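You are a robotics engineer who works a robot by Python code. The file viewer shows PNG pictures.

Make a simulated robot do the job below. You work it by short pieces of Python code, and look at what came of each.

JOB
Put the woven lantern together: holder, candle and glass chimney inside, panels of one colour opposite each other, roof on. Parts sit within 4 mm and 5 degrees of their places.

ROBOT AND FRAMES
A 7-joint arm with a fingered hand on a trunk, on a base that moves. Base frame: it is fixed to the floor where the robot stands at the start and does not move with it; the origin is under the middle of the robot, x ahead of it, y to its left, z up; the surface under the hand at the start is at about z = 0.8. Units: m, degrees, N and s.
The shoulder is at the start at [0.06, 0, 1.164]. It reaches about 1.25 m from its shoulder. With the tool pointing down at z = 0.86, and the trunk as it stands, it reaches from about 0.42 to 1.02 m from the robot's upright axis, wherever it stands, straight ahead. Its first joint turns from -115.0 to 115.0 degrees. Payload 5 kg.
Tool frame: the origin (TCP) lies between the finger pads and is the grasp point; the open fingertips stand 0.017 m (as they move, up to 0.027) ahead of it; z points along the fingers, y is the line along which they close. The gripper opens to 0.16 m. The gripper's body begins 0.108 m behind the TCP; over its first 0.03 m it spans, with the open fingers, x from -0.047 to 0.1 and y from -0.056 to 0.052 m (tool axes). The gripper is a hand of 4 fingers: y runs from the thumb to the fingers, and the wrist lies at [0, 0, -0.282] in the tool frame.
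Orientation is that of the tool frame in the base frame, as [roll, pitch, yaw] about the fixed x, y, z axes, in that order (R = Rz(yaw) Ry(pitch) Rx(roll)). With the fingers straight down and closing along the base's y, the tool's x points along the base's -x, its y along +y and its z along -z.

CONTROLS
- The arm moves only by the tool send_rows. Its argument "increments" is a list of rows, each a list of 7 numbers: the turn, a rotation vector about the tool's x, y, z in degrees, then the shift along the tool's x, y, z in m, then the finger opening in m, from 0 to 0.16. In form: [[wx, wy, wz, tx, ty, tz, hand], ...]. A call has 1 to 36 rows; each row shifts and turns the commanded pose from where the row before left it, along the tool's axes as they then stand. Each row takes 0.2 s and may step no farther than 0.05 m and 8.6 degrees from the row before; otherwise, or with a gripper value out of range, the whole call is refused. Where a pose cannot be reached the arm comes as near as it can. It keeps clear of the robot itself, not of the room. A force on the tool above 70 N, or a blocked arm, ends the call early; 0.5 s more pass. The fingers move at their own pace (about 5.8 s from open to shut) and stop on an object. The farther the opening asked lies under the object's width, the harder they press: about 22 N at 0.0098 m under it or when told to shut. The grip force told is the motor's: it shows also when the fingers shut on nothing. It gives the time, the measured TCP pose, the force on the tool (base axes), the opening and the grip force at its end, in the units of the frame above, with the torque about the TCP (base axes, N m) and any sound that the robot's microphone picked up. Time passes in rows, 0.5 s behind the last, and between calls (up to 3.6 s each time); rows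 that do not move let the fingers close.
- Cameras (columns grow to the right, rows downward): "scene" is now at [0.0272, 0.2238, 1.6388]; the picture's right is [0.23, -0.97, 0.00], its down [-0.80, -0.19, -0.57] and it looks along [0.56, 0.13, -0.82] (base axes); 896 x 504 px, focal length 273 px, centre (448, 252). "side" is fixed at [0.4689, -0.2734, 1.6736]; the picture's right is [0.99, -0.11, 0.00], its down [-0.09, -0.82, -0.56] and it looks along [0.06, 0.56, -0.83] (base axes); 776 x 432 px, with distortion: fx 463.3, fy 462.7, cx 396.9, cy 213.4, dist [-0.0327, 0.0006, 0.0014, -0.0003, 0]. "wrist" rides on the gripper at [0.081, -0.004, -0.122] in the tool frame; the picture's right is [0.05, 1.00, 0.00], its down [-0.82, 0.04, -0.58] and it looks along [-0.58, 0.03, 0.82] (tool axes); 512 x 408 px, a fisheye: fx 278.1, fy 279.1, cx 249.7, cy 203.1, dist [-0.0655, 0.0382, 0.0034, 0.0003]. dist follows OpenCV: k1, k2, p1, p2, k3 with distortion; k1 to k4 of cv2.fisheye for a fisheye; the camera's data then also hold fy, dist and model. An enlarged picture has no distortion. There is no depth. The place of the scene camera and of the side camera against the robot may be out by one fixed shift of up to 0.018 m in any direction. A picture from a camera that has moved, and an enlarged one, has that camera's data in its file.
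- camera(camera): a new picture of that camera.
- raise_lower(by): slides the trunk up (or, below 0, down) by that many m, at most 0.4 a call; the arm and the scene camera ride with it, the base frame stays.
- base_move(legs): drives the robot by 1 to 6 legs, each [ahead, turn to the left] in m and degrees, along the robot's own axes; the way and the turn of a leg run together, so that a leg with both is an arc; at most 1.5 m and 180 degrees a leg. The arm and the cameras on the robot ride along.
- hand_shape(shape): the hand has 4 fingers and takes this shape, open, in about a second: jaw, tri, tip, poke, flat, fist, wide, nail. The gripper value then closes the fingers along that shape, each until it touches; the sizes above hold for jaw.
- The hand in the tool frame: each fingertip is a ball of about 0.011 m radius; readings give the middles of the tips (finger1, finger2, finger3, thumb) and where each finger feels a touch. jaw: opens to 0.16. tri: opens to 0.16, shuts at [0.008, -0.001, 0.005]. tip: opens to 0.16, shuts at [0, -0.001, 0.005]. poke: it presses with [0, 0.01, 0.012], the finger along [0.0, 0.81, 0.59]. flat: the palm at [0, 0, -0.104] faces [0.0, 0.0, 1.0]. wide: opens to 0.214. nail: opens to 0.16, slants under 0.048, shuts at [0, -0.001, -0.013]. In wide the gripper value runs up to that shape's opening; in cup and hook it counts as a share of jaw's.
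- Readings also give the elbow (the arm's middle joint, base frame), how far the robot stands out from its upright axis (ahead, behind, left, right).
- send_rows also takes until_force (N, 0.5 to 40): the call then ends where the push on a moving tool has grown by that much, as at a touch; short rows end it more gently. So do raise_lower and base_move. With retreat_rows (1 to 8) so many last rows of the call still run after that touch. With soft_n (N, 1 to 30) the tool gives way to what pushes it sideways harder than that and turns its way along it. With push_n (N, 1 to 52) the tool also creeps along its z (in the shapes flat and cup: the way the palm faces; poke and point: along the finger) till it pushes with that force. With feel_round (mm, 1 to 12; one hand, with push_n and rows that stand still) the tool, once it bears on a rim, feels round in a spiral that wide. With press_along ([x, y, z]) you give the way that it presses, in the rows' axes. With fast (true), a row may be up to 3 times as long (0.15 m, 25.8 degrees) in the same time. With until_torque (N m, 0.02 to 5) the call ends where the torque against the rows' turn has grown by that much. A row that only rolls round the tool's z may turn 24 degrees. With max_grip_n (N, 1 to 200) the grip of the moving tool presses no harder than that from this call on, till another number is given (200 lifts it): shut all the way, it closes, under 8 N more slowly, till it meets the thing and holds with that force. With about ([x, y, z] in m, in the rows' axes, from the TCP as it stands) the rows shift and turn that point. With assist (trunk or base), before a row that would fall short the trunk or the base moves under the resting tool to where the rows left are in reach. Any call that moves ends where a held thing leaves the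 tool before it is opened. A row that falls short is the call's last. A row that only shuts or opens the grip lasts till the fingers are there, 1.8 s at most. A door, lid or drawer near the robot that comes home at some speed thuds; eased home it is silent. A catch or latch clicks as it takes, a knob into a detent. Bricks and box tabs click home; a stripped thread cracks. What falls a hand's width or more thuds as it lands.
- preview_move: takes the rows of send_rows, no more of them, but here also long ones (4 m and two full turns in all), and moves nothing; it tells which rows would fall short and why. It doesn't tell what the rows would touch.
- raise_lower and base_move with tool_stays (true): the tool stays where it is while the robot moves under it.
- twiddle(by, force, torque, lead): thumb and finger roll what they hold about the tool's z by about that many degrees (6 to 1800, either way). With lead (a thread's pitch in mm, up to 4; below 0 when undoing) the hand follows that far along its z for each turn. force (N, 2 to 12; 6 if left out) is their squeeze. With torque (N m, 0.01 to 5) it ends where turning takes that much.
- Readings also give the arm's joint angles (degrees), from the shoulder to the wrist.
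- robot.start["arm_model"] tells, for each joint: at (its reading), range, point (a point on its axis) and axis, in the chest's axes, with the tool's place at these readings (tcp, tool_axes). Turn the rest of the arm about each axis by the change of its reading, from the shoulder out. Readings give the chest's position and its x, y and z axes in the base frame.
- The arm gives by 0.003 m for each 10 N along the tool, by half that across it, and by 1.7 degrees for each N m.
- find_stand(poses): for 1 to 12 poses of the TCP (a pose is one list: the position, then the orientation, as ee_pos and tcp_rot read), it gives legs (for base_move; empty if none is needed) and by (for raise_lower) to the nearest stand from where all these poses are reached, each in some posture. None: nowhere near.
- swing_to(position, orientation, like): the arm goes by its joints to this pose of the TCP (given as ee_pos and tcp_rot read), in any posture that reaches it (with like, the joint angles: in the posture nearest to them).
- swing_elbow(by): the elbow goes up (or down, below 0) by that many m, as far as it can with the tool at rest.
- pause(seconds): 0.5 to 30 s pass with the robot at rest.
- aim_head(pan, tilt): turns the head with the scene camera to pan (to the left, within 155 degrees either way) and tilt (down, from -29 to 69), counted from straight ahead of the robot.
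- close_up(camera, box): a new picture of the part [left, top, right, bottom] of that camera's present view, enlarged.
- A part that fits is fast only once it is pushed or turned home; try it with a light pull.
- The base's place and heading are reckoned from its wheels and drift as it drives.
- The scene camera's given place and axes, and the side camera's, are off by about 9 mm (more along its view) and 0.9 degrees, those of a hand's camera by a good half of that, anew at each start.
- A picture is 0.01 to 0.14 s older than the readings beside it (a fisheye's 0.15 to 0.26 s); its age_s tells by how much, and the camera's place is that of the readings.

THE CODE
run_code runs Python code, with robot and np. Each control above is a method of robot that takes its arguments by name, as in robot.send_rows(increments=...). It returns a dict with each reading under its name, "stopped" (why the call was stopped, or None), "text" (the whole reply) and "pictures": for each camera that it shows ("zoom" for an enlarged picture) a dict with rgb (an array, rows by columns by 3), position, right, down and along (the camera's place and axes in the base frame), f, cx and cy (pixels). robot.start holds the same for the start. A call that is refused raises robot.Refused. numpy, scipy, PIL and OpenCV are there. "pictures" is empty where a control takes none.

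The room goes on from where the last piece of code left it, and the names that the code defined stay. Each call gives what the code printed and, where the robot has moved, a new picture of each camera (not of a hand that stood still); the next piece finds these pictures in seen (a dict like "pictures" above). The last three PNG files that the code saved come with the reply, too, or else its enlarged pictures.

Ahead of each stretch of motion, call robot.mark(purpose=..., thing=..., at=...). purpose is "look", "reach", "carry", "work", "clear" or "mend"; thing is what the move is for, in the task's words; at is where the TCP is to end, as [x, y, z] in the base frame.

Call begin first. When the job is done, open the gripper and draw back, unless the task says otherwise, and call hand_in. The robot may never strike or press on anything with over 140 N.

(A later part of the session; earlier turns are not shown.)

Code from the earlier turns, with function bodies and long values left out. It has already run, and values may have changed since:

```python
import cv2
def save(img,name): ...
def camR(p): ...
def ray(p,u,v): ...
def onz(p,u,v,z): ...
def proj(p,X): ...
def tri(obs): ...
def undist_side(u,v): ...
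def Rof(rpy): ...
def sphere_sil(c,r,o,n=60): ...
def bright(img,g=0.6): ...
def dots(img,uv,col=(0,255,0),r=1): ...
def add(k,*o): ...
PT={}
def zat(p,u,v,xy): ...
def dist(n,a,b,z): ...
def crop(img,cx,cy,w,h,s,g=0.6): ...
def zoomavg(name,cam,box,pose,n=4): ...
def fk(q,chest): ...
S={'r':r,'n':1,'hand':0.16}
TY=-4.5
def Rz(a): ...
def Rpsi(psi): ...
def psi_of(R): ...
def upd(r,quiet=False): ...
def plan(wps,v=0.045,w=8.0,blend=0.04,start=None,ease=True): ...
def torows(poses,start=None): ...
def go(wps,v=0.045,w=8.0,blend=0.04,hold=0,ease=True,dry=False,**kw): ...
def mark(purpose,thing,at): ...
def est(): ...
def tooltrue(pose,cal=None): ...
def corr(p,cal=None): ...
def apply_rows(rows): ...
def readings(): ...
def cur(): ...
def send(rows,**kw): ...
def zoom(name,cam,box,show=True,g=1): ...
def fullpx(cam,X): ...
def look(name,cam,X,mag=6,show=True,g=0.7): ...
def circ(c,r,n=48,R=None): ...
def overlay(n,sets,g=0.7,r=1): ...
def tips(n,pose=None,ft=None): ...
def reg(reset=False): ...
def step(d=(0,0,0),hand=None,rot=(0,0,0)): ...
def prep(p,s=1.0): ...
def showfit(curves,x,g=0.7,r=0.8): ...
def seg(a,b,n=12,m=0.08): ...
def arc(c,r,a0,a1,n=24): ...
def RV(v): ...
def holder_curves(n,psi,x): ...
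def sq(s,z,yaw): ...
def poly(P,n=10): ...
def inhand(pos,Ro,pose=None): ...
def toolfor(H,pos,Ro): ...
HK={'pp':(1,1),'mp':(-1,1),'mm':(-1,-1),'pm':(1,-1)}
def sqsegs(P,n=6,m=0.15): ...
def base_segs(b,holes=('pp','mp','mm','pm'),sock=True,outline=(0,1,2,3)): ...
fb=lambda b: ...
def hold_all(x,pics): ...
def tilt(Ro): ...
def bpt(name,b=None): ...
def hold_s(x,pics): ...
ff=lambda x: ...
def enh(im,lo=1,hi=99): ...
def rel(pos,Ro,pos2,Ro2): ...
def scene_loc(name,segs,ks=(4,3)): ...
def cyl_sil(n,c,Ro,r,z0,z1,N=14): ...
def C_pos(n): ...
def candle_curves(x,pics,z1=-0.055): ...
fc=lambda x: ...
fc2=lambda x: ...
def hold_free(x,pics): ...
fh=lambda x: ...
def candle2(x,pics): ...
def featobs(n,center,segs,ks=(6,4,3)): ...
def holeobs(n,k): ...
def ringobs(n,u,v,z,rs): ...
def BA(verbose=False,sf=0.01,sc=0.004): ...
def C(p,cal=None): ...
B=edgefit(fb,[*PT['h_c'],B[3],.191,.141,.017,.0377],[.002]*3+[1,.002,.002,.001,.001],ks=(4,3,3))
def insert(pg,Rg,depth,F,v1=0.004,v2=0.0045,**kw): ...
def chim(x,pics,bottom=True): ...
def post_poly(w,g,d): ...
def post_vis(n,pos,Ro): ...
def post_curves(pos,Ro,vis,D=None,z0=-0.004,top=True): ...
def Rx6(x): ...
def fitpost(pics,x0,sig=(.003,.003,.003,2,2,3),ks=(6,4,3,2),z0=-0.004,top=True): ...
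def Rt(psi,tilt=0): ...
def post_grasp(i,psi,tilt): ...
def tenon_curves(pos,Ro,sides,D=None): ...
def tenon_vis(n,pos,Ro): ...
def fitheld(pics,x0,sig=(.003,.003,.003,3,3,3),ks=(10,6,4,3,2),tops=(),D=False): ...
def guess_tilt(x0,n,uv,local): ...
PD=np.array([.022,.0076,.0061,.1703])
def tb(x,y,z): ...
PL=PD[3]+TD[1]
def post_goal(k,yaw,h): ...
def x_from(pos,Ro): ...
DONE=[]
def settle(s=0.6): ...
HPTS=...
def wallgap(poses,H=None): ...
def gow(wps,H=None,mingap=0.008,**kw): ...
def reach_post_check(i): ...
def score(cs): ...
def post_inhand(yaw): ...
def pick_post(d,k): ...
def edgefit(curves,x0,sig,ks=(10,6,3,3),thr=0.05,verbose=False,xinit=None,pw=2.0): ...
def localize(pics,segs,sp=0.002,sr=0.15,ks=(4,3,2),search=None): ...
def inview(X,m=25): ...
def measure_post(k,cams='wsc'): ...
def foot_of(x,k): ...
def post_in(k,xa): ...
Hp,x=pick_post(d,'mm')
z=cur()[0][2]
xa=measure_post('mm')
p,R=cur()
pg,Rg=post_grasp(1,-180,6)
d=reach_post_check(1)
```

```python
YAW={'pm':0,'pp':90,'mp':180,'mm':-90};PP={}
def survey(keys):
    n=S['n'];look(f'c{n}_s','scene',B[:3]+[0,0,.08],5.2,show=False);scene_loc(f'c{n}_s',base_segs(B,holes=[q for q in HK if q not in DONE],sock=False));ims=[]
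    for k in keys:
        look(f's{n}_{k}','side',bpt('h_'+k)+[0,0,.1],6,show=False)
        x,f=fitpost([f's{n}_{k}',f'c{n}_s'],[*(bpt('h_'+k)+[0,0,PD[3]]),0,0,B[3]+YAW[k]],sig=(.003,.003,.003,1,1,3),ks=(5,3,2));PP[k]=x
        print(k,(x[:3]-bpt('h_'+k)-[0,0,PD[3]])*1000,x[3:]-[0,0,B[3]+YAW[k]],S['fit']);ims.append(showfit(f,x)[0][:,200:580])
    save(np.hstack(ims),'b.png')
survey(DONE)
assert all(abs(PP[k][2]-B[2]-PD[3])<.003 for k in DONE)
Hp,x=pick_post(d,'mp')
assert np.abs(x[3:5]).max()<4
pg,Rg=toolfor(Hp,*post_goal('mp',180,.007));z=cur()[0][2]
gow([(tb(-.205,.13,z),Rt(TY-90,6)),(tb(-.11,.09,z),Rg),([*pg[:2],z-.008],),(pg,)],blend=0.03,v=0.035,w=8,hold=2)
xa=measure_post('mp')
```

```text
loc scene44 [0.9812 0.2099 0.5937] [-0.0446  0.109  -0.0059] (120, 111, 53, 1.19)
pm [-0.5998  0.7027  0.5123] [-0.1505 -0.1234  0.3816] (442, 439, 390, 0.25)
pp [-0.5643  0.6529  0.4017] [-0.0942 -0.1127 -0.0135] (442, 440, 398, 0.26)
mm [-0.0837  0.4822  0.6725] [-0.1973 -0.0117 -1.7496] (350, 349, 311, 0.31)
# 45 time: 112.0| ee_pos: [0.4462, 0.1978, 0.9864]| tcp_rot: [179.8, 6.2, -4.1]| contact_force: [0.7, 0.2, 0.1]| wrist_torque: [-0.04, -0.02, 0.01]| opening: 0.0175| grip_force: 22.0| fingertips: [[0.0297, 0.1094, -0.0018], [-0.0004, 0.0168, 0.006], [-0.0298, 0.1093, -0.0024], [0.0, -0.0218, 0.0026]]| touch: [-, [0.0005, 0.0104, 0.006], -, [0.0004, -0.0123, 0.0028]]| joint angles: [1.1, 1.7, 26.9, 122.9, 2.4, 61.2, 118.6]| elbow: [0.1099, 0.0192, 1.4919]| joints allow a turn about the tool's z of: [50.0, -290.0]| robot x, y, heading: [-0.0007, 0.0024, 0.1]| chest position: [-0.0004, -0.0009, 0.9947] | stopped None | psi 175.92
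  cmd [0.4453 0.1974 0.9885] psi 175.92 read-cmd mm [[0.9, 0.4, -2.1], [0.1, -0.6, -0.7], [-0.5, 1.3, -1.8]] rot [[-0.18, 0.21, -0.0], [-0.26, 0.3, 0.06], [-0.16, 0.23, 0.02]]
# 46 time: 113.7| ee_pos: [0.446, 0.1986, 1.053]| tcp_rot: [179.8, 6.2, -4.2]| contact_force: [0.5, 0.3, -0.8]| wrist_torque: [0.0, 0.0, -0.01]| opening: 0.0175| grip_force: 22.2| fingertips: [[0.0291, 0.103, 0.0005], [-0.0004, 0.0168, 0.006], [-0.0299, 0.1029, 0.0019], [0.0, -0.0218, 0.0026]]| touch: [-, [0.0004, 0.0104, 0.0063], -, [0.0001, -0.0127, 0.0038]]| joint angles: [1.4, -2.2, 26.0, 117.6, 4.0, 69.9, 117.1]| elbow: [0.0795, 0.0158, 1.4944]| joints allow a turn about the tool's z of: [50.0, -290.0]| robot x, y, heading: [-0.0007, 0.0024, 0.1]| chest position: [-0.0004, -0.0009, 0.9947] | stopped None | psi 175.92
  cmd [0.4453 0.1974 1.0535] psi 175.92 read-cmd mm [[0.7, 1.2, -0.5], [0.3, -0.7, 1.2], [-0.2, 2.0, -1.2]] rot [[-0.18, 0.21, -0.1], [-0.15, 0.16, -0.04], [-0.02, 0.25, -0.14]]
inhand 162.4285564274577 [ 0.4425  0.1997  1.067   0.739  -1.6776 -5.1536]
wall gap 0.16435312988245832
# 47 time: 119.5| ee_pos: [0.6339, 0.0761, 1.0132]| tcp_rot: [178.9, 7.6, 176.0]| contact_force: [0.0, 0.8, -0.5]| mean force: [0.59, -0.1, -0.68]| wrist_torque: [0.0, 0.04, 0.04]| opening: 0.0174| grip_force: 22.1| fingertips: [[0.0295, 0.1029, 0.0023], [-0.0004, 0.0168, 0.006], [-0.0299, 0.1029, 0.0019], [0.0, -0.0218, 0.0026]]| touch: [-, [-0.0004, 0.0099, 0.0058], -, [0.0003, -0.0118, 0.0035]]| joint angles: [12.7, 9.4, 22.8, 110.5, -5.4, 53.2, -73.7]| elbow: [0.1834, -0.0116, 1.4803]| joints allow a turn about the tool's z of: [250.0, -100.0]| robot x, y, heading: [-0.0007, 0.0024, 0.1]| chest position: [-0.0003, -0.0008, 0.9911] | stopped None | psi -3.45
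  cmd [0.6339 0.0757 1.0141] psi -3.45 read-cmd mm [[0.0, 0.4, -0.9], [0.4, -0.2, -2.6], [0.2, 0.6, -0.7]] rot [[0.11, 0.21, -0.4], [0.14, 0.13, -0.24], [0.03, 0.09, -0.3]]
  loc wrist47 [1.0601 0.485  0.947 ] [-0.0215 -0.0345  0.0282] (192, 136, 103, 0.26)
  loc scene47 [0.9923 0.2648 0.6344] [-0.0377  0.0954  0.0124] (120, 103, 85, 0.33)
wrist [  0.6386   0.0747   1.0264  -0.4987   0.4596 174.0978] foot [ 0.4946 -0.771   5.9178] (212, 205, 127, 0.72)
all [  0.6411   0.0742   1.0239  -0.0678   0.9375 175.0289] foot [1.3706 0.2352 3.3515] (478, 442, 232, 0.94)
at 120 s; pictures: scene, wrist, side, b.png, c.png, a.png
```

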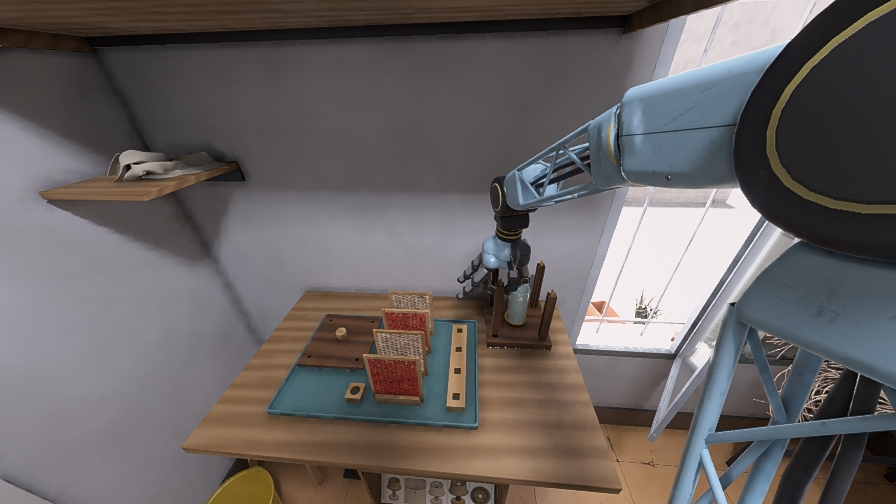

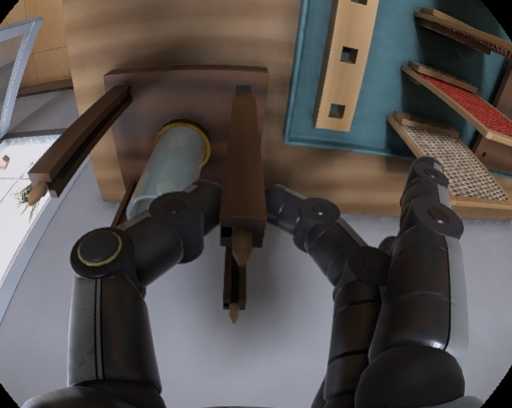

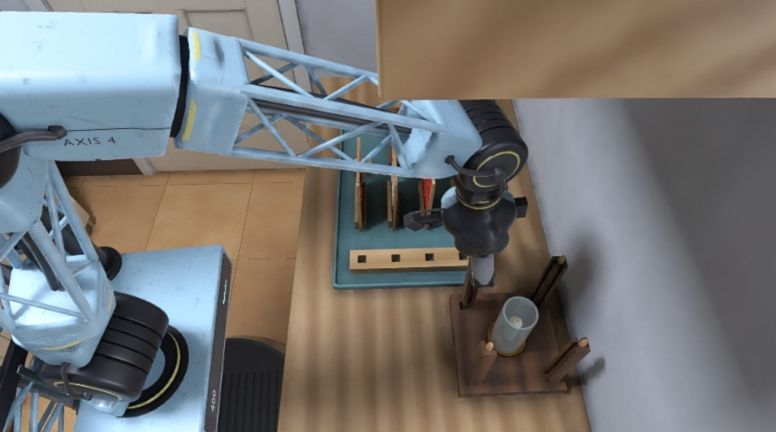

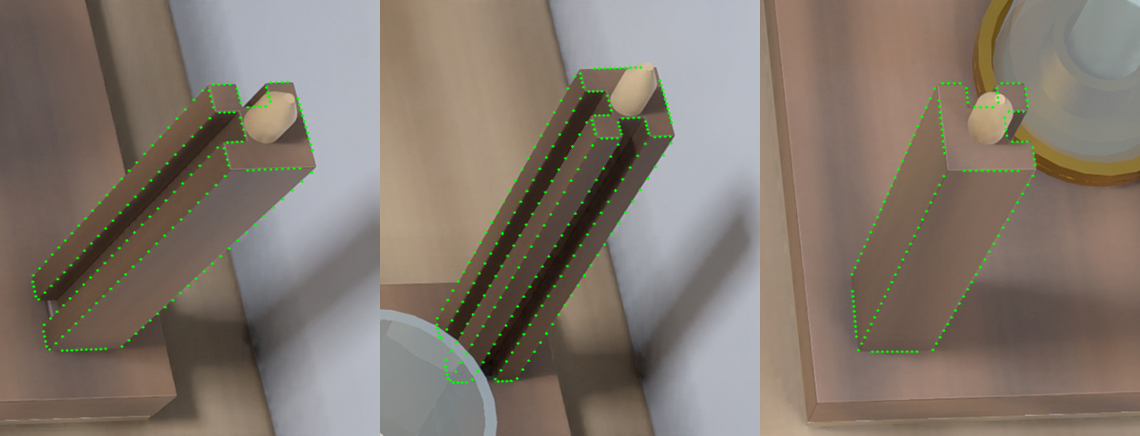

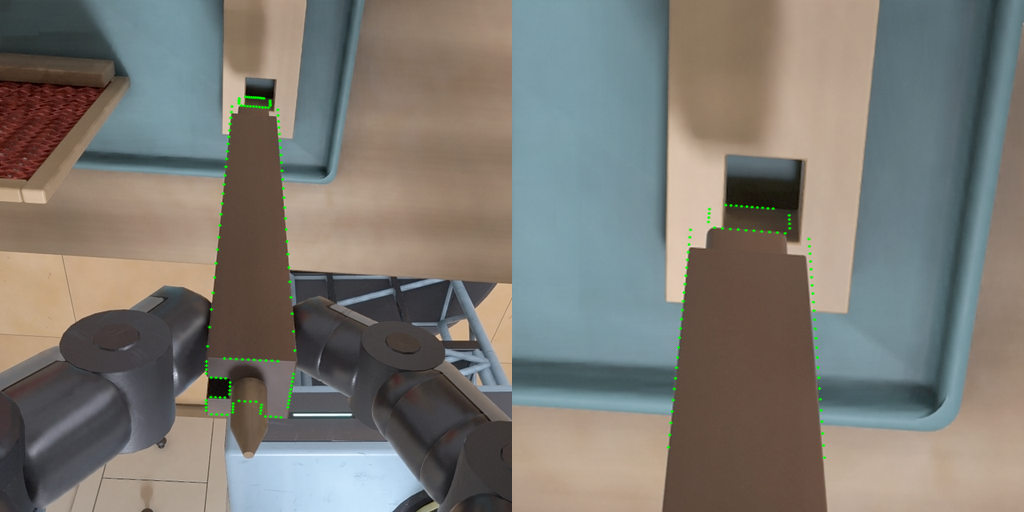

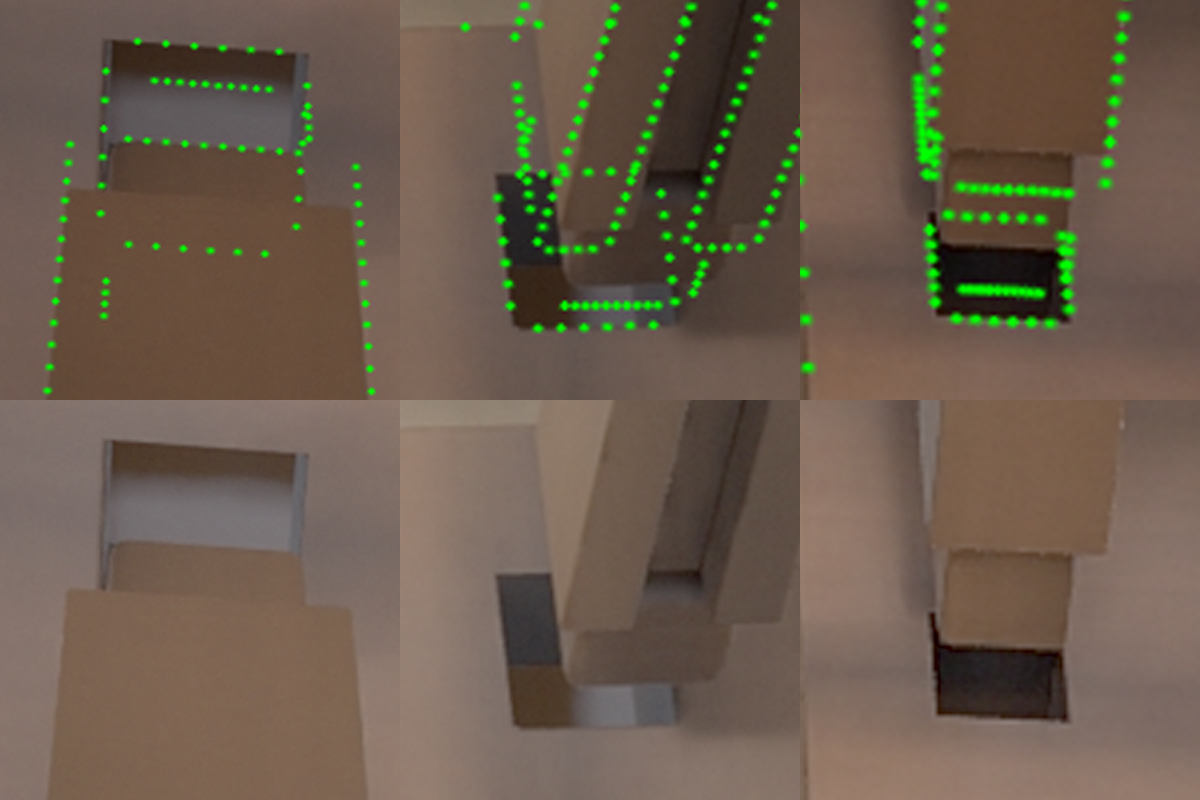

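```python
x0=x.copy();x0[4]=0.1
x,f=fitheld(['w46_p','w46_t'],x0,tops=['w46_p'],ks=(5,3,2));print(x,S['fit'])
Hp=inhand(x[:3],Rx6(x),'wrist46')
xa=measure_post('mp')
```

```text
[ 0.4433  0.1996  1.068   0.9592 -0.1978 -5.356 ] (212, 205, 175, 0.21)
  loc wrist47 [1.0549 0.4523 0.9434] [-0.0171 -0.0356  0.036 ] (192, 132, 99, 0.24)
  loc scene47 [0.9782 0.2913 0.666 ] [-0.0406  0.0975  0.014 ] (120, 105, 81, 0.27)
wrist [  0.6378   0.0746   1.0272  -0.3227  -1.1701 174.5832] foot [ 5.1246 -0.276   6.7271] (212, 212, 185, 0.29)
all [  0.6354   0.0745   1.029   -0.2177  -1.6765 175.2426] foot [4.4135 0.0162 8.5832] (478, 477, 371, 0.5)
at 120 s; pictures: a.png
```

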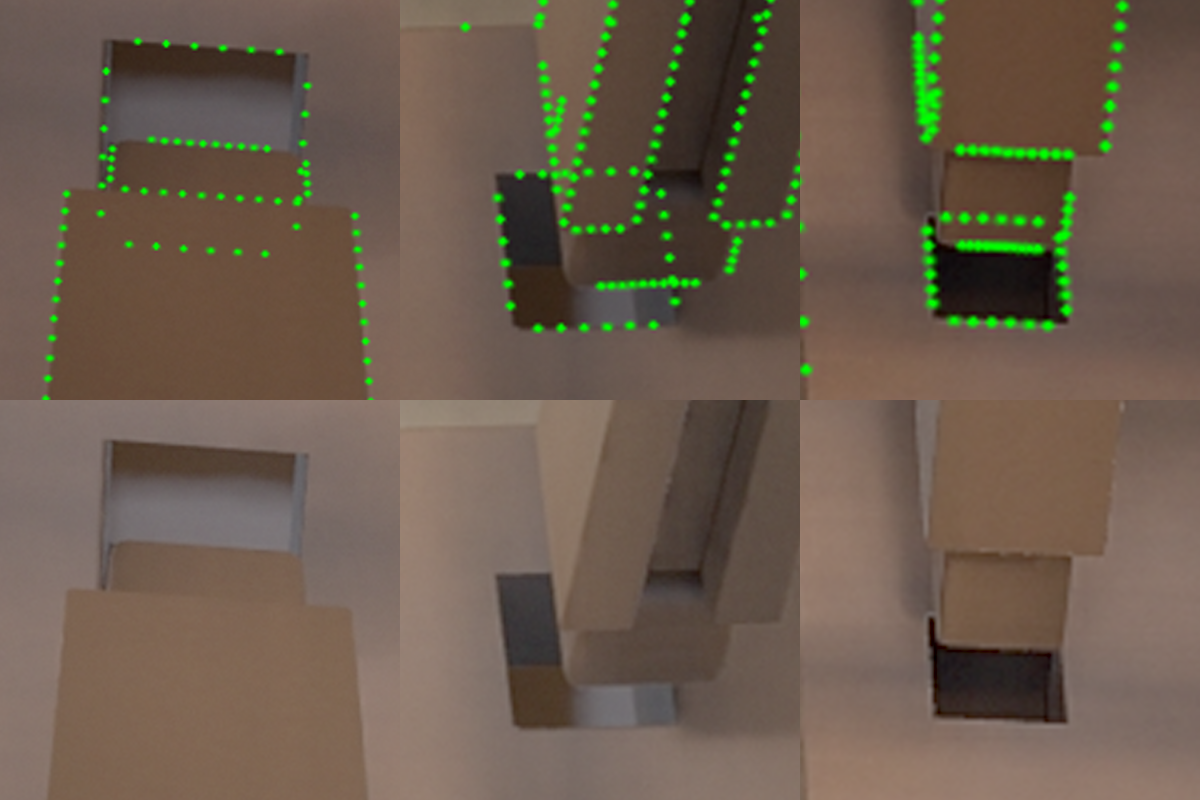

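```python
xb=xa.copy();xb[3]=0;xb[4]=-1.35;xb[5]=B[3]+180
xb[:3]=bpt('h_mp')+[.0045,0,.0080]-Rx6(xb)@[0,0,-PL]
pg,Rg=rel(xb[:3],Rx6(xb),*post_goal('mp',180,.0035))
go([(pg,Rg)],v=0.003,ease=False,hold=2)
xa=measure_post('mp')
if np.abs(foot_of(xa,'mp')[:2]).max()<0.0015: print(post_in('mp',xa))
```

```text
# 48 time: 120.4| ee_pos: [0.6333, 0.0768, 1.0084]| tcp_rot: [178.9, 6.5, 176.2]| contact_force: [-0.5, -0.3, -1.3]| mean force: [-0.06, 0.25, -0.47]| wrist_torque: [0.01, 0.01, 0.01]| opening: 0.0174| grip_force: 22.3| fingertips: [[0.0295, 0.1029, 0.0023], [-0.0004, 0.0168, 0.006], [-0.0299, 0.1029, 0.0019], [0.0, -0.0218, 0.0026]]| touch: [-, [0.0001, 0.0096, 0.0058], -, [-0.0001, -0.0121, 0.0032]]| joint angles: [12.5, 10.2, 22.7, 110.2, -5.4, 54.0, -73.5]| elbow: [0.1855, -0.0112, 1.4805]| joints allow a turn about the tool's z of: [250.0, -100.0]| robot x, y, heading: [-0.0007, 0.0024, 0.1]| chest position: [-0.0002, -0.0008, 0.9911] | stopped None | psi -3.48
  cmd [0.6335 0.0757 1.0097] psi -3.48 read-cmd mm [[-0.2, 1.1, -1.3], [-0.4, 0.1, -4.0], [0.3, 1.3, -0.7]] rot [[0.18, -0.05, -0.2], [0.19, 0.05, -0.38], [0.05, -0.11, -0.29]]
  loc wrist48 [ 0.9337 -0.2526  0.8347] [-0.0336 -0.0268  0.0181] (192, 127, 96, 0.25)
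  loc scene48 [0.9808 0.305  0.6947] [-0.0471  0.0954  0.0068] (120, 103, 74, 0.43)
wrist [  0.637    0.0744   1.022   -0.3068  -0.077  174.6654] foot [ 0.6753 -0.366   1.4513] (212, 212, 186, 0.26)
all [  0.6347   0.0744   1.0238  -0.1121  -0.4879 175.2448] foot [-0.2854  0.2099  3.3046] (478, 474, 327, 0.55)
# 49 time: 123.0| ee_pos: [0.6341, 0.0761, 0.9832]| tcp_rot: [178.9, 6.5, 176.2]| contact_force: [-0.6, 0.5, 0.7]| wrist_torque: [0.04, -0.01, 0.01]| opening: 0.0174| grip_force: 21.8| fingertips: [[0.0295, 0.1029, 0.0023], [-0.0004, 0.0168, 0.006], [-0.0299, 0.1029, 0.0019], [0.0, -0.0218, 0.0026]]| touch: [-, [-0.0004, 0.0103, 0.0059], -, [0.0007, -0.0118, 0.0045]]| joint angles: [12.3, 11.4, 22.5, 112.0, -6.1, 51.0, -73.1]| elbow: [0.1986, -0.0118, 1.4767]| joints allow a turn about the tool's z of: [250.0, -100.0]| robot x, y, heading: [-0.0007, 0.0024, 0.1]| chest position: [-0.0003, -0.0008, 0.9911]| stopped in row 9: the force on the tool changed by as much as was asked; the commanded pose now lies on the row's line, as far along as the tool got | stopped stopped in row 9: the force on the tool changed by as much as was asked; the commanded pose now lies on the row's line, as far along as the tool got | psi -3.48
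  cmd [0.6332 0.0754 0.9827] psi -3.72 read-cmd mm [[0.9, 0.7, 0.5], [-0.3, -0.4, -0.9], [-0.3, 0.1, 1.4]] rot [[-0.01, 0.03, 0.05], [0.04, 0.03, 0.01], [-0.05, -0.07, -0.06]]
sank 0.02444331029420721 expected 0.024804595420935417
True
at 123 s; pictures: scene, wrist, side, a.png
```

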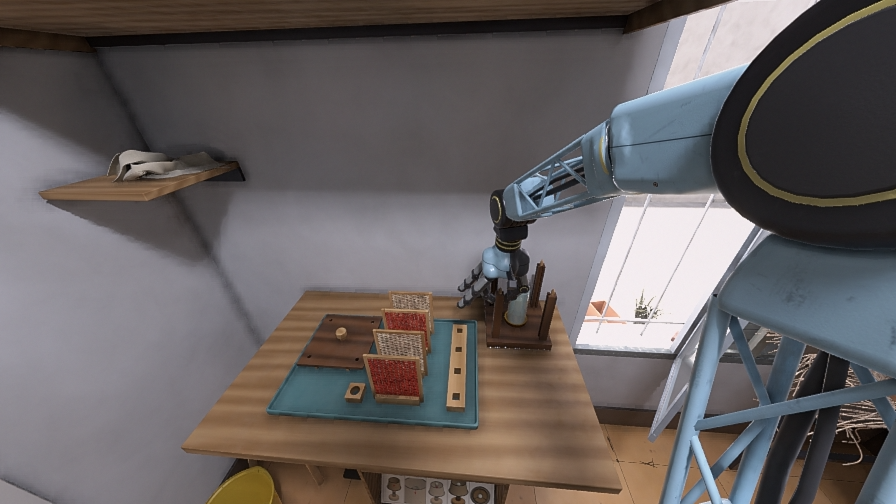

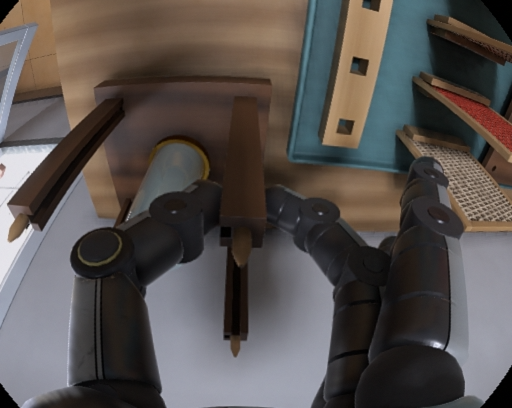

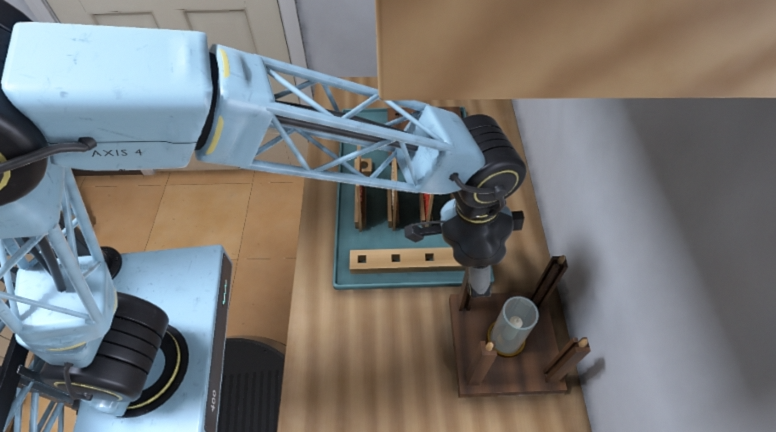

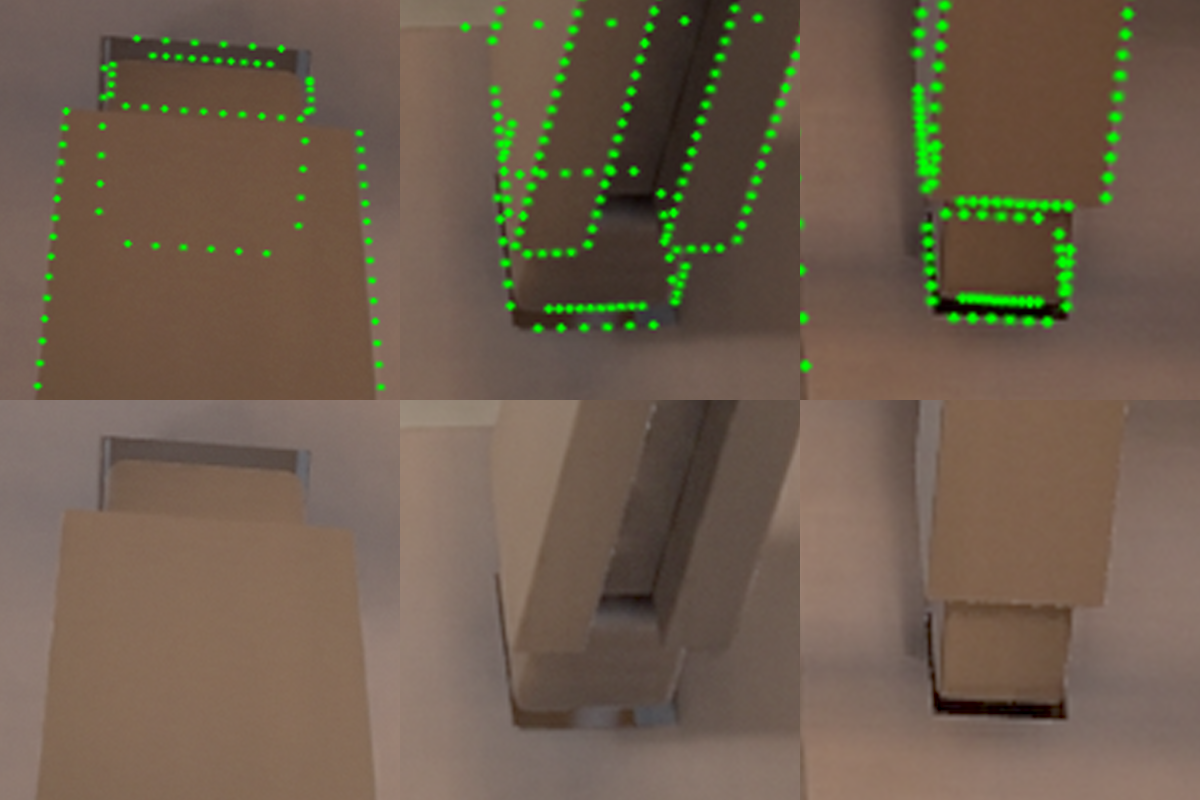

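```python
DONE.append('mp')
ND=np.array([.0064,.129,.164])  # thickness(x), width(y), height
def box_vis(n,pos,Ro,D=None):
    D=ND if D is None else D;o=(C_pos(n)-pos)@Ro
    sx=int(np.sign(o[0]));sy=int(np.sign(o[1]));fx=abs(o[0])>D[0]/2;fy=abs(o[1])>D[1]/2
    E=[('t',1),('t',-1),('te',1),('te',-1)]
    if fx: E+=[('v',sx,1),('v',sx,-1),('b',sx)]
    if fy: E+=[('v',-sx,sy),('be',sy)]+([] if fx else [('v',sx,sy)])
    return E
def panel_curves(pos,Ro,vis,D=None,zr=(0.004,0.002)):
    D=ND if D is None else D;a,b,h=D[0]/2,D[1]/2,D[2];out=[]
    for n,E in vis.items():
        for e in E:
            if e[0]=='t': X=seg([e[1]*a,-b,0],[e[1]*a,b,0],20,.03)
            if e[0]=='b': X=seg([e[1]*a,-b,-h],[e[1]*a,b,-h],24,.02)
            if e[0]=='te': X=seg([-a,e[1]*b,0],[a,e[1]*b,0],4,.25)
            if e[0]=='be': X=seg([-a,e[1]*b,-h],[a,e[1]*b,-h],5,.25)
            if e[0]=='v': X=seg([e[1]*a,e[2]*b,-zr[0]],[e[1]*a,e[2]*b,-h+zr[1]],30,0)
            out.append((n,X@Ro.T+pos))
    return out
PAN={}
for i in (1,2,3,4):
    x0=np.array([*(PT[f'p{i}L']+PT[f'p{i}R'])/2,0,0,TY]);pics={1:['w3','c1_c','c_pan2','s_pan','c4_h'],2:['s_pan','s_roof','c_pan','c1_a','w0_pan'],3:['s_pan','s_roof','c_pan','c4_p','w0_pan'],4:['s_pan','s_roof','c_pan','c4_p','w0_pan','s_post']}[i]
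    vis={n:[e for e in box_vis(n,x0[:3],Rx6(x0)) if e[0]!='b'] for n in pics}
    f=lambda x:panel_curves(x[:3],Rx6(x),vis,x[6:])
    x=edgefit(f,[*x0,*ND],[.002]*3+[1,1,1]+[.001,.002,.003],ks=(4,3,2));PAN[i]=x[:6];print(x,S['fit'])
    if i==1: save(cv2.resize(showfit(f,x)[0],None,fx=2,fy=2),'a.png')
    if i==4: save(crop(showfit(f,x)[0],630,218,250,436,2.5,1),'b.png')
```

```text
[ 0.4563  0.3432  0.973   0.1592  1.659  -3.9316  0.006   0.1284  0.1628] (715, 578, 378, 0.48)
[ 0.5295  0.3376  0.973   0.1337  0.6713 -4.478   0.006   0.1297  0.1627] (715, 464, 291, 0.65)
[ 0.6017  0.3319  0.9741  0.2415  0.0208 -4.4037  0.0071  0.1282  0.1638] (715, 573, 361, 0.56)
[ 0.6756  0.3265  0.9727  0.0535 -0.602  -4.3332  0.0058  0.1283  0.1643] (858, 627, 407, 0.56)
at 123 s; pictures: a.png, b.png
```

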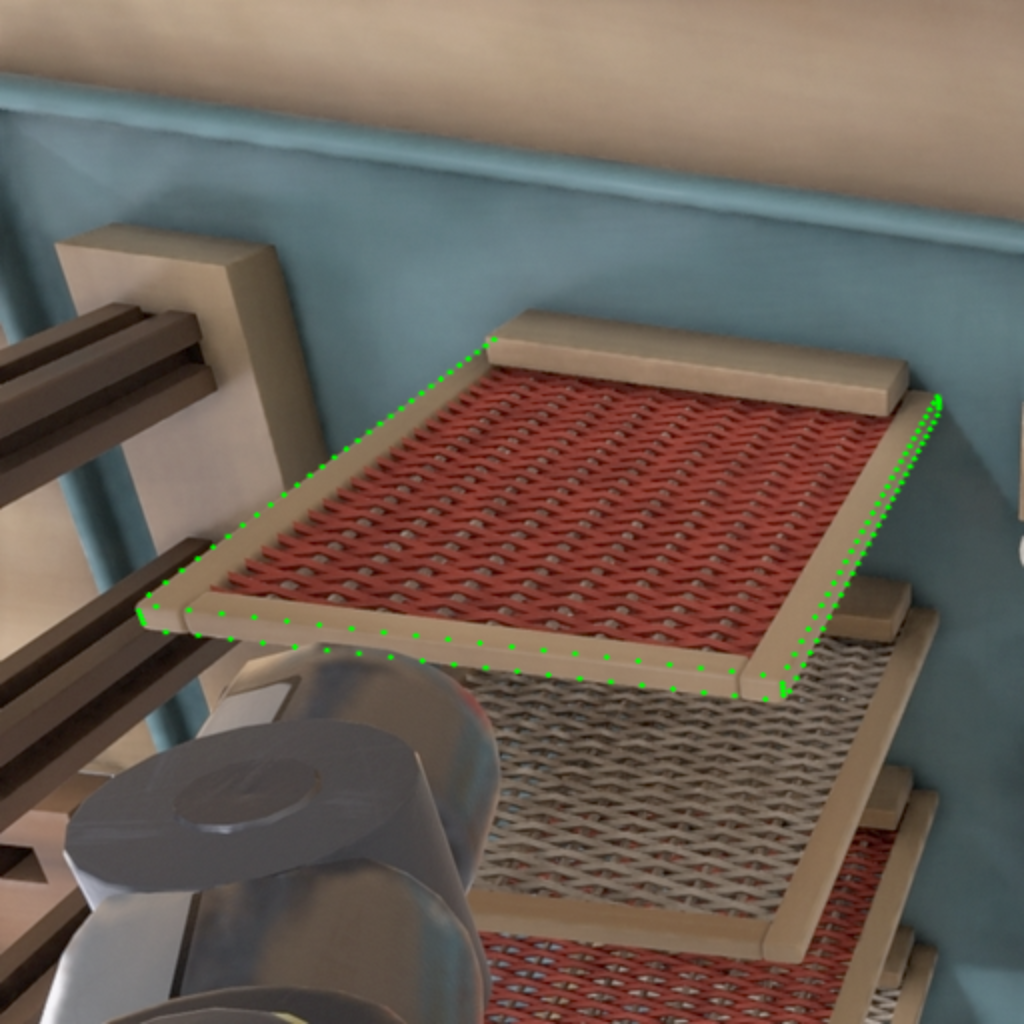

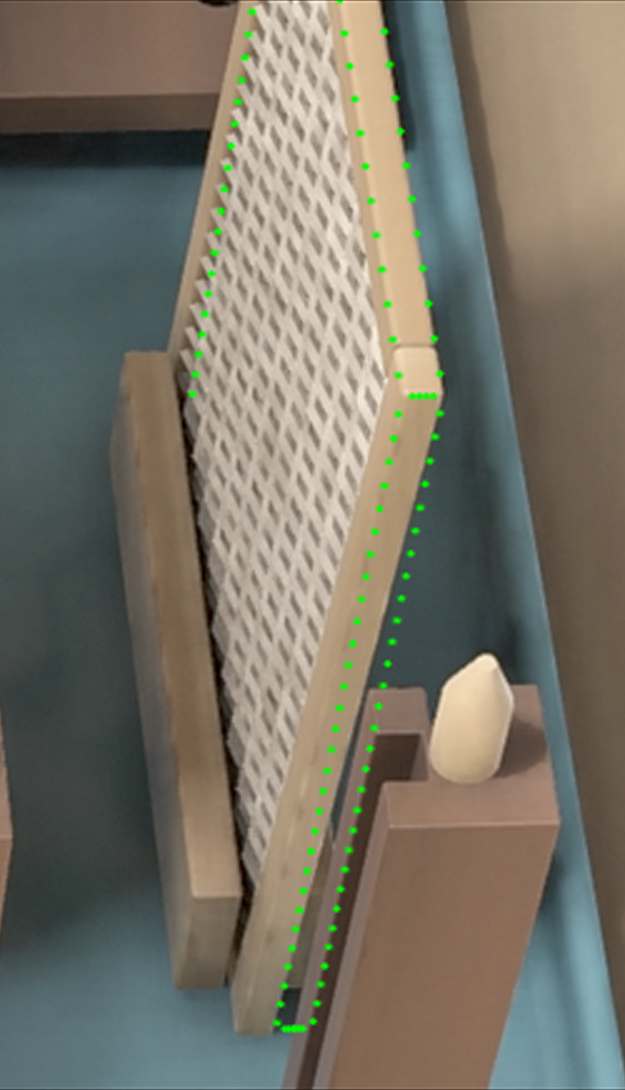

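```python
ND=np.array([.006,.1285,.164])
for i in (1,2,3,4):
    x0=np.array([*(PT[f'p{i}L']+PT[f'p{i}R'])/2,0,1.5,TY]);pics={1:['w3','c1_c','c_pan2','s_pan','c4_h'],2:['s_pan','s_roof','c_pan','c1_a','w0_pan'],3:['s_pan','s_roof','c_pan','c4_p','w0_pan'],4:['s_pan','s_roof','c_pan','c4_p','w0_pan','s_post']}[i]
    vis={n:[e for e in box_vis(n,x0[:3],Rx6(x0)) if e[0]!='b'] for n in pics}
    f=lambda x:panel_curves(x[:3],Rx6(x),vis,x[6:])
    x=edgefit(f,[*x0,*ND],[.002]*3+[.1,1,1]+[.0003,.002,.003],ks=(3,2));PAN[i]=x[:6];print(x,S['fit'])
def Rpan(yaw,lean=0): return Rz(yaw)@RV([0,lean-4.5,0])@Rpsi(-90)
def pan_grasp(i):
    x=PAN[i];R=Rpan(TY,x[4]);return x[:3]+Rx6(x)@[0,0,-.02]-R@[0,-.0005,.005],R
p,R=cur()
mark('clear','post',p+[0,0,.07])
send([step(hand=0.04)])
pg,Rg=pan_grasp(4)
mark('reach','panel',pg)
go([(p+[0,0,0.065],),(tb(-.07,.14,1.065),Rt(TY-10,3),0.07)],blend=0.02,v=0.035)
upd(robot.hand_shape(shape='jaw'));S['hand']=0.16
HJ=np.array([[.042,.102,.006],[-.042,.102,.006],[.02,-.106,0],[-.02,-.106,0],*HPTS[4:]])
gow([(pg+[0,0,.05],Rg,0.028)],H=HJ,v=0.02,w=4.2)
```

```text
[ 0.4564  0.3433  0.9729  0.0765  1.7149 -3.9629  0.006   0.1285  0.1627] (715, 578, 370, 0.48)
[ 0.5294  0.3375  0.9731  0.0061  1.83   -4.4256  0.006   0.1292  0.1643] (715, 475, 359, 0.49)
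[ 0.6021  0.3321  0.9733  0.033   1.604  -4.8992  0.0064  0.1283  0.1644] (715, 581, 390, 0.57)
[ 0.6756  0.3265  0.9727  0.0419  1.6438 -4.5082  0.0059  0.1284  0.1652] (858, 631, 464, 0.31)
# 50 time: 124.7| ee_pos: [0.6341, 0.076, 0.9828]| tcp_rot: [178.9, 6.5, 176.2]| contact_force: [0.0, 0.7, 0.2]| mean force: [0.02, 0.09, 0.67]| wrist_torque: [-0.04, 0.02, 0.01]| opening: 0.0409| grip_force: 0.0| fingertips: [[0.0299, 0.1222, -0.0134], [0.0002, 0.0309, 0.0057], [-0.0307, 0.1244, -0.0141], [0.0, -0.0331, 0.0037]]| joint angles: [12.3, 11.4, 22.4, 112.0, -6.2, 51.0, -73.0]| elbow: [0.1972, -0.0138, 1.4751]| joints allow a turn about the tool's z of: [250.0, -100.0]| robot x, y, heading: [-0.0007, 0.0024, 0.1]| chest position: [-0.0002, -0.0008, 0.9911] | stopped None | psi -3.72
  cmd [0.6332 0.0754 0.9827] psi -3.72 read-cmd mm [[0.9, 0.6, 0.1], [0.0, -1.8, -1.0], [-0.4, -0.0, 0.9]] rot [[-0.01, 0.03, 0.05], [-0.05, 0.02, -0.14], [-0.09, -0.05, -0.06]]
# 51 time: 126.4| ee_pos: [0.6427, 0.1441, 1.0632]| tcp_rot: [-179.7, 2.8, 165.8]| contact_force: [-0.1, 0.0, -0.4]| wrist_torque: [0.01, -0.02, 0.0]| opening: 0.0695| grip_force: 0.0| fingertips: [[0.0299, 0.1222, -0.0134], [0.0, 0.0446, 0.006], [-0.0303, 0.124, -0.0149], [-0.0003, -0.048, 0.0045]]| joint angles: [5.5, 12.6, 23.6, 99.7, -7.4, 66.6, -55.4]| elbow: [0.2105, 0.0026, 1.4733]| joints allow a turn about the tool's z of: [230.0, -120.0]| robot x, y, heading: [-0.0007, 0.0024, 0.1]| chest position: [-0.0003, -0.0008, 0.9911] | stopped None | psi -14.50
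  cmd [0.6423 0.1433 1.065 ] psi -14.50 read-cmd mm [[0.4, 0.8, -1.8], [0.1, -1.2, -3.1], [-1.3, 0.7, -1.2]] rot [[-0.24, 0.27, 0.28], [-0.25, 0.2, 0.2], [-0.29, 0.16, 0.19]]
# 52 time: 127.3| ee_pos: [0.6426, 0.1441, 1.0631]| tcp_rot: [-179.8, 2.8, 165.8]| contact_force: [0.3, -0.4, -0.2]| wrist_torque: [-0.01, -0.04, -0.02]| opening: 0.1594| grip_force: 0.0| fingertips: [[0.0304, 0.0937, 0.0053], [0.0002, 0.0876, 0.0073], [-0.0305, 0.0924, 0.0057], [-0.0001, -0.0889, 0.0061]]| joint angles: [5.6, 12.6, 23.6, 99.8, -7.3, 66.5, -55.5]| elbow: [0.2091, 0.0024, 1.4716]| robot x, y, heading: [-0.0007, 0.0024, 0.1]| chest position: [-0.0002, -0.0008, 0.9911] | stopped None | psi -14.50
wall gap 0.07553689730085023
# 53 time: 132.2| ee_pos: [0.6767, 0.3256, 1.0073]| tcp_rot: [177.5, 0.2, 85.7]| contact_force: [-0.1, -0.1, 0.0]| wrist_torque: [0.0, 0.01, 0.01]| opening: 0.0287| grip_force: 0.1| fingertips: [[0.0306, 0.0232, 0.0059], [0.0002, 0.0236, 0.0062], [-0.0298, 0.0247, 0.0055], [0.0006, -0.0272, 0.0035]]| joint angles: [-19.1, 24.8, 12.9, 88.7, -7.7, 65.2, 38.2]| elbow: [0.2914, 0.0876, 1.431]| joints allow a turn about the tool's z of: [60.0, -250.0]| robot x, y, heading: [-0.0007, 0.0024, 0.1]| chest position: [-0.0001, -0.0008, 0.9911] | stopped None | psi -94.50
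  cmd [0.6753 0.3265 1.0077] psi -94.50 read-cmd mm [[1.4, -0.9, -0.4], [0.2, -1.6, -1.7], [-2.1, -1.5, -0.7]] rot [[-0.17, 0.37, 0.2], [-0.11, 0.27, 0.16], [-0.21, 0.48, 0.12]]
at 132 s; pictures: scene, wrist, side
```

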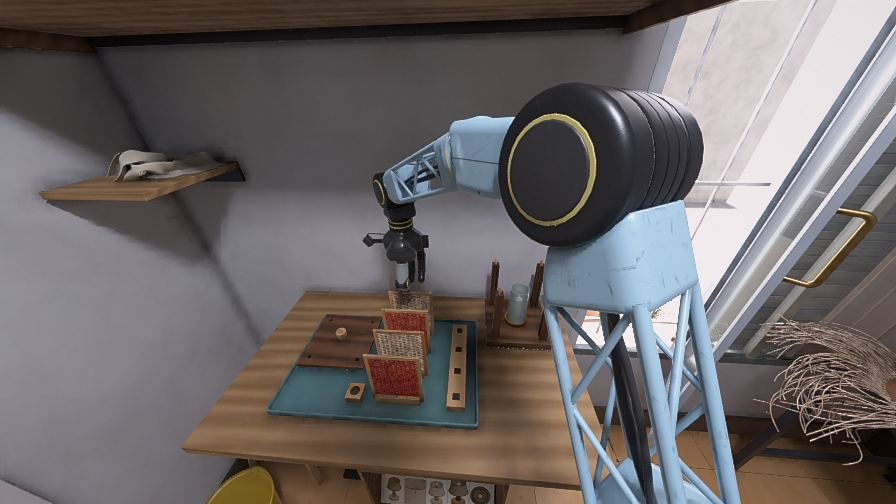

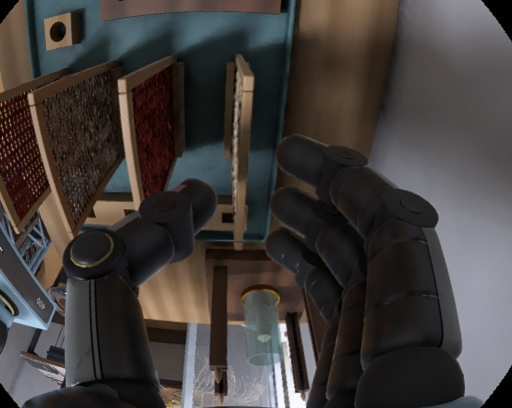

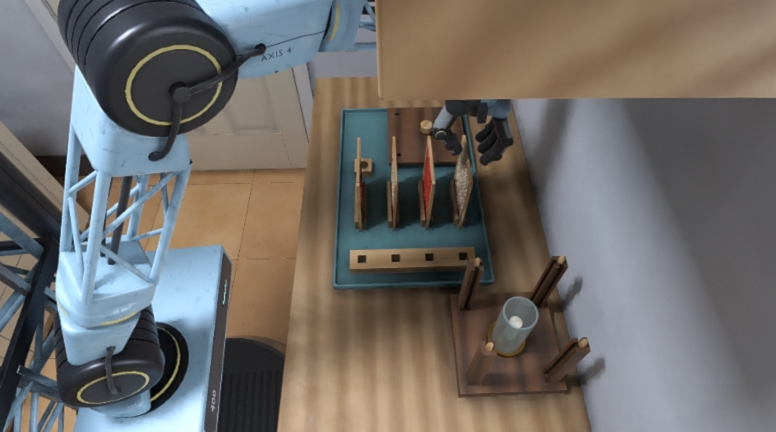

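```python
survey(DONE)
def panel_rack_check(i):
    t,R=tooltrue(S['wp']);n='w%d_n'%S['n'];x0=PAN[i]
    a=fullpx('wrist',[x0[:3]+Rx6(x0)@[0,.064,-.164],x0[:3]+Rx6(x0)@[0,-.064,0]]);c=a.mean(0);h=abs(a[1,1]-a[0,1])/2+10
    zoom(n,'wrist',[c[0]-h,c[1]-h,c[0]+h,c[1]+h],show=False)
    look(n+'2','wrist',x0[:3]+Rx6(x0)@[0,.064,-.04],5,show=False)
    vis={m:[e for e in box_vis(m,x0[:3],Rx6(x0)) if e[0]!='b'] for m in(n,n+'2')}
    f=lambda x:panel_curves(x[:3],Rx6(x),vis)
    cand=[x0+[dx,dy,0,0,0,0] for dx in np.arange(-.004,.0041,.0005) for dy in np.arange(-.003,.0031,.001)]
    xi=max(cand,key=lambda x:score(f(x)))
    x=edgefit(f,x0,[.003]*3+[.15,.3,.5],ks=(5,3,2),xinit=xi);d=(x[:3]+Rx6(x)@[0,0,-.02]-t)@R;print(x,'in tool',d,S['fit'])
    save(np.hstack(showfit(f,x)),'a.png');return d,x
d,x=panel_rack_check(4)
```

```text
loc scene53 [1.0372 0.2893 0.6804] [-0.0469  0.0852 -0.0023] (96, 87, 49, 0.5)
pm [-0.5643  0.7394  0.4706] [-0.1505 -0.1316  0.4107] (442, 440, 382, 0.25)
pp [-0.545   0.6672  0.3636] [-0.0767 -0.1281 -0.008 ] (442, 438, 380, 0.26)
mm [-0.0218  0.575   0.5955] [-0.2152 -0.0061 -1.7731] (350, 327, 230, 0.44)
mp [-0.2552  0.1707  0.2764] [-0.0741 -0.0255 -0.2834] (350, 350, 303, 0.24)
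[ 0.6744  0.3252  0.972   0.1077  1.7203 -4.5285] in tool [ 0.0003 -0.0039  0.0545] (286, 220, 131, 0.63)
at 132 s; pictures: b.png, a.png
```

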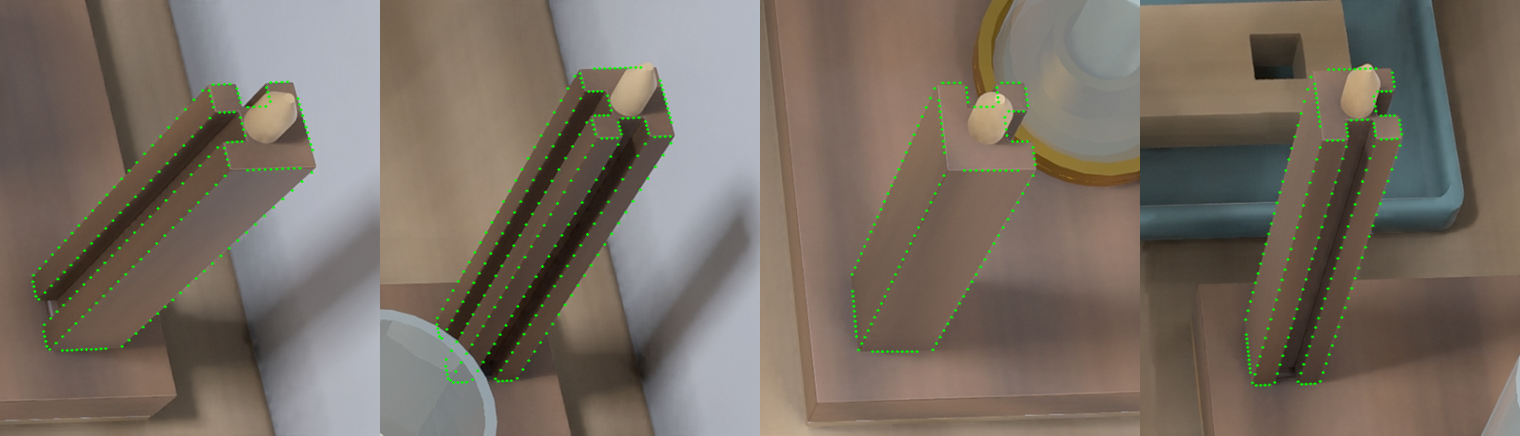

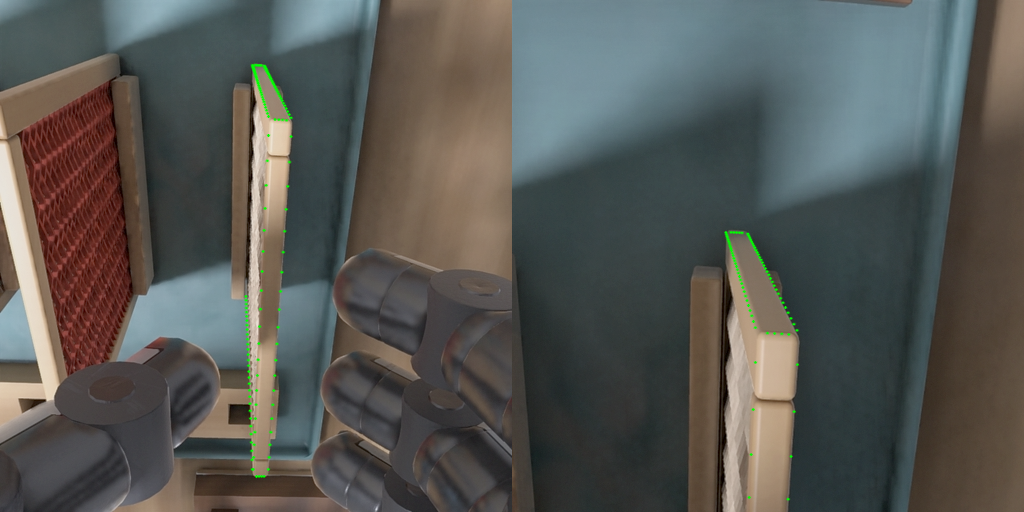

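```python
p,R=cur()
go([(p+R@(d-[0,-.0005,.005]),None,0.02)],v=0.02)
send([step(hand=0.0)])
assert S['r']['grip_force']>6
mark('carry','panel',tb(.07,0,.978))
p,R=cur();up=Rx6(PAN[4])[:,2]
go([(p+up*0.05,)],v=0.016,hold=1)
t,R=tooltrue(S['wp'])
zoom('w56','wrist',[90,0,410,320],g=.7);look('s56','side',t-[0,0,.08],4)
```

```text
# 54 time: 133.6| ee_pos: [0.6749, 0.3256, 0.9573]| tcp_rot: [177.5, 0.1, 85.8]| contact_force: [-0.3, 0.4, 0.1]| wrist_torque: [-0.03, -0.02, 0.0]| opening: 0.0201| grip_force: 0.1| fingertips: [[0.0301, 0.0201, 0.006], [-0.0003, 0.02, 0.0056], [-0.0307, 0.0206, 0.0064], [-0.0004, -0.0229, 0.0032]]| joint angles: [-19.4, 26.7, 12.5, 92.3, -8.2, 59.8, 38.8]| elbow: [0.3047, 0.0959, 1.4209]| joints allow a turn about the tool's z of: [50.0, -250.0]| robot x, y, heading: [-0.0007, 0.0024, 0.1]| chest position: [-0.0003, -0.0008, 0.9911] | stopped None | psi -94.50
  cmd [0.6744 0.3268 0.9581] psi -94.50 read-cmd mm [[0.5, -1.2, -0.8], [-1.1, -1.4, -2.0], [-2.2, -1.0, 0.1]] rot [[-0.07, 0.36, 0.3], [-0.05, 0.37, 0.22], [-0.09, 0.49, 0.26]]
# 55 time: 135.1| ee_pos: [0.6747, 0.3258, 0.9569]| tcp_rot: [177.4, 0.3, 85.8]| contact_force: [0.0, -0.4, -1.0]| mean force: [0.0, -0.2, 0.27]| wrist_torque: [-0.02, -0.03, 0.05]| opening: 0.0007| grip_force: 22.3| fingertips: [[0.0302, 0.0102, 0.0054], [0.0005, 0.0106, 0.0062], [-0.0298, 0.0099, 0.0072], [0.0007, -0.0124, 0.0041]]| touch: [[0.0298, 0.0032, 0.0062], [0.0004, 0.0022, 0.0056], [-0.0304, 0.0022, 0.0061], [0.0001, -0.004, 0.0055]]| joint angles: [-19.5, 26.7, 12.4, 92.4, -8.3, 59.7, 38.8]| elbow: [0.3047, 0.0959, 1.4209]| joints allow a turn about the tool's z of: [50.0, -250.0]| robot x, y, heading: [-0.0007, 0.0024, 0.1]| chest position: [-0.0002, -0.0007, 0.9911] | stopped None | psi -94.50
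  cmd [0.6744 0.3268 0.9581] psi -94.50 read-cmd mm [[0.3, -1.0, -1.2], [-1.2, -1.6, -2.8], [-2.4, -0.9, -0.4]] rot [[-0.28, 0.28, 0.3], [-0.16, 0.31, 0.29], [-0.11, 0.47, 0.29]]
# 56 time: 136.8| ee_pos: [0.6744, 0.327, 1.0077]| tcp_rot: [177.4, 0.2, 85.7]| contact_force: [0.1, 0.1, -0.4]| wrist_torque: [-0.01, 0.02, 0.03]| opening: 0.0006| grip_force: 22.1| fingertips: [[0.0302, 0.0102, 0.0054], [0.0005, 0.0106, 0.0062], [-0.0296, 0.0103, 0.0057], [0.0007, -0.0124, 0.0041]]| touch: [[0.0302, 0.003, 0.006], [0.0008, 0.0014, 0.0055], [-0.0301, 0.002, 0.006], [-0.0003, -0.0039, 0.0055]]| joint angles: [-19.4, 24.8, 12.6, 88.8, -7.5, 65.1, 38.1]| elbow: [0.2926, 0.0918, 1.4279]| joints allow a turn about the tool's z of: [60.0, -250.0]| robot x, y, heading: [-0.0007, 0.0024, 0.1]| chest position: [-0.0002, -0.0007, 0.9911] | stopped None | psi -94.50
  cmd [0.6759 0.3268 1.0081] psi -94.50 read-cmd mm [[-1.5, 0.2, -0.4], [-1.4, -0.8, -3.1], [-1.9, 0.4, -0.5]] rot [[-0.18, 0.27, 0.2], [-0.08, 0.34, 0.22], [-0.21, 0.41, 0.27]]
at 137 s; pictures: scene, wrist, side, w56.png, s56.png
```

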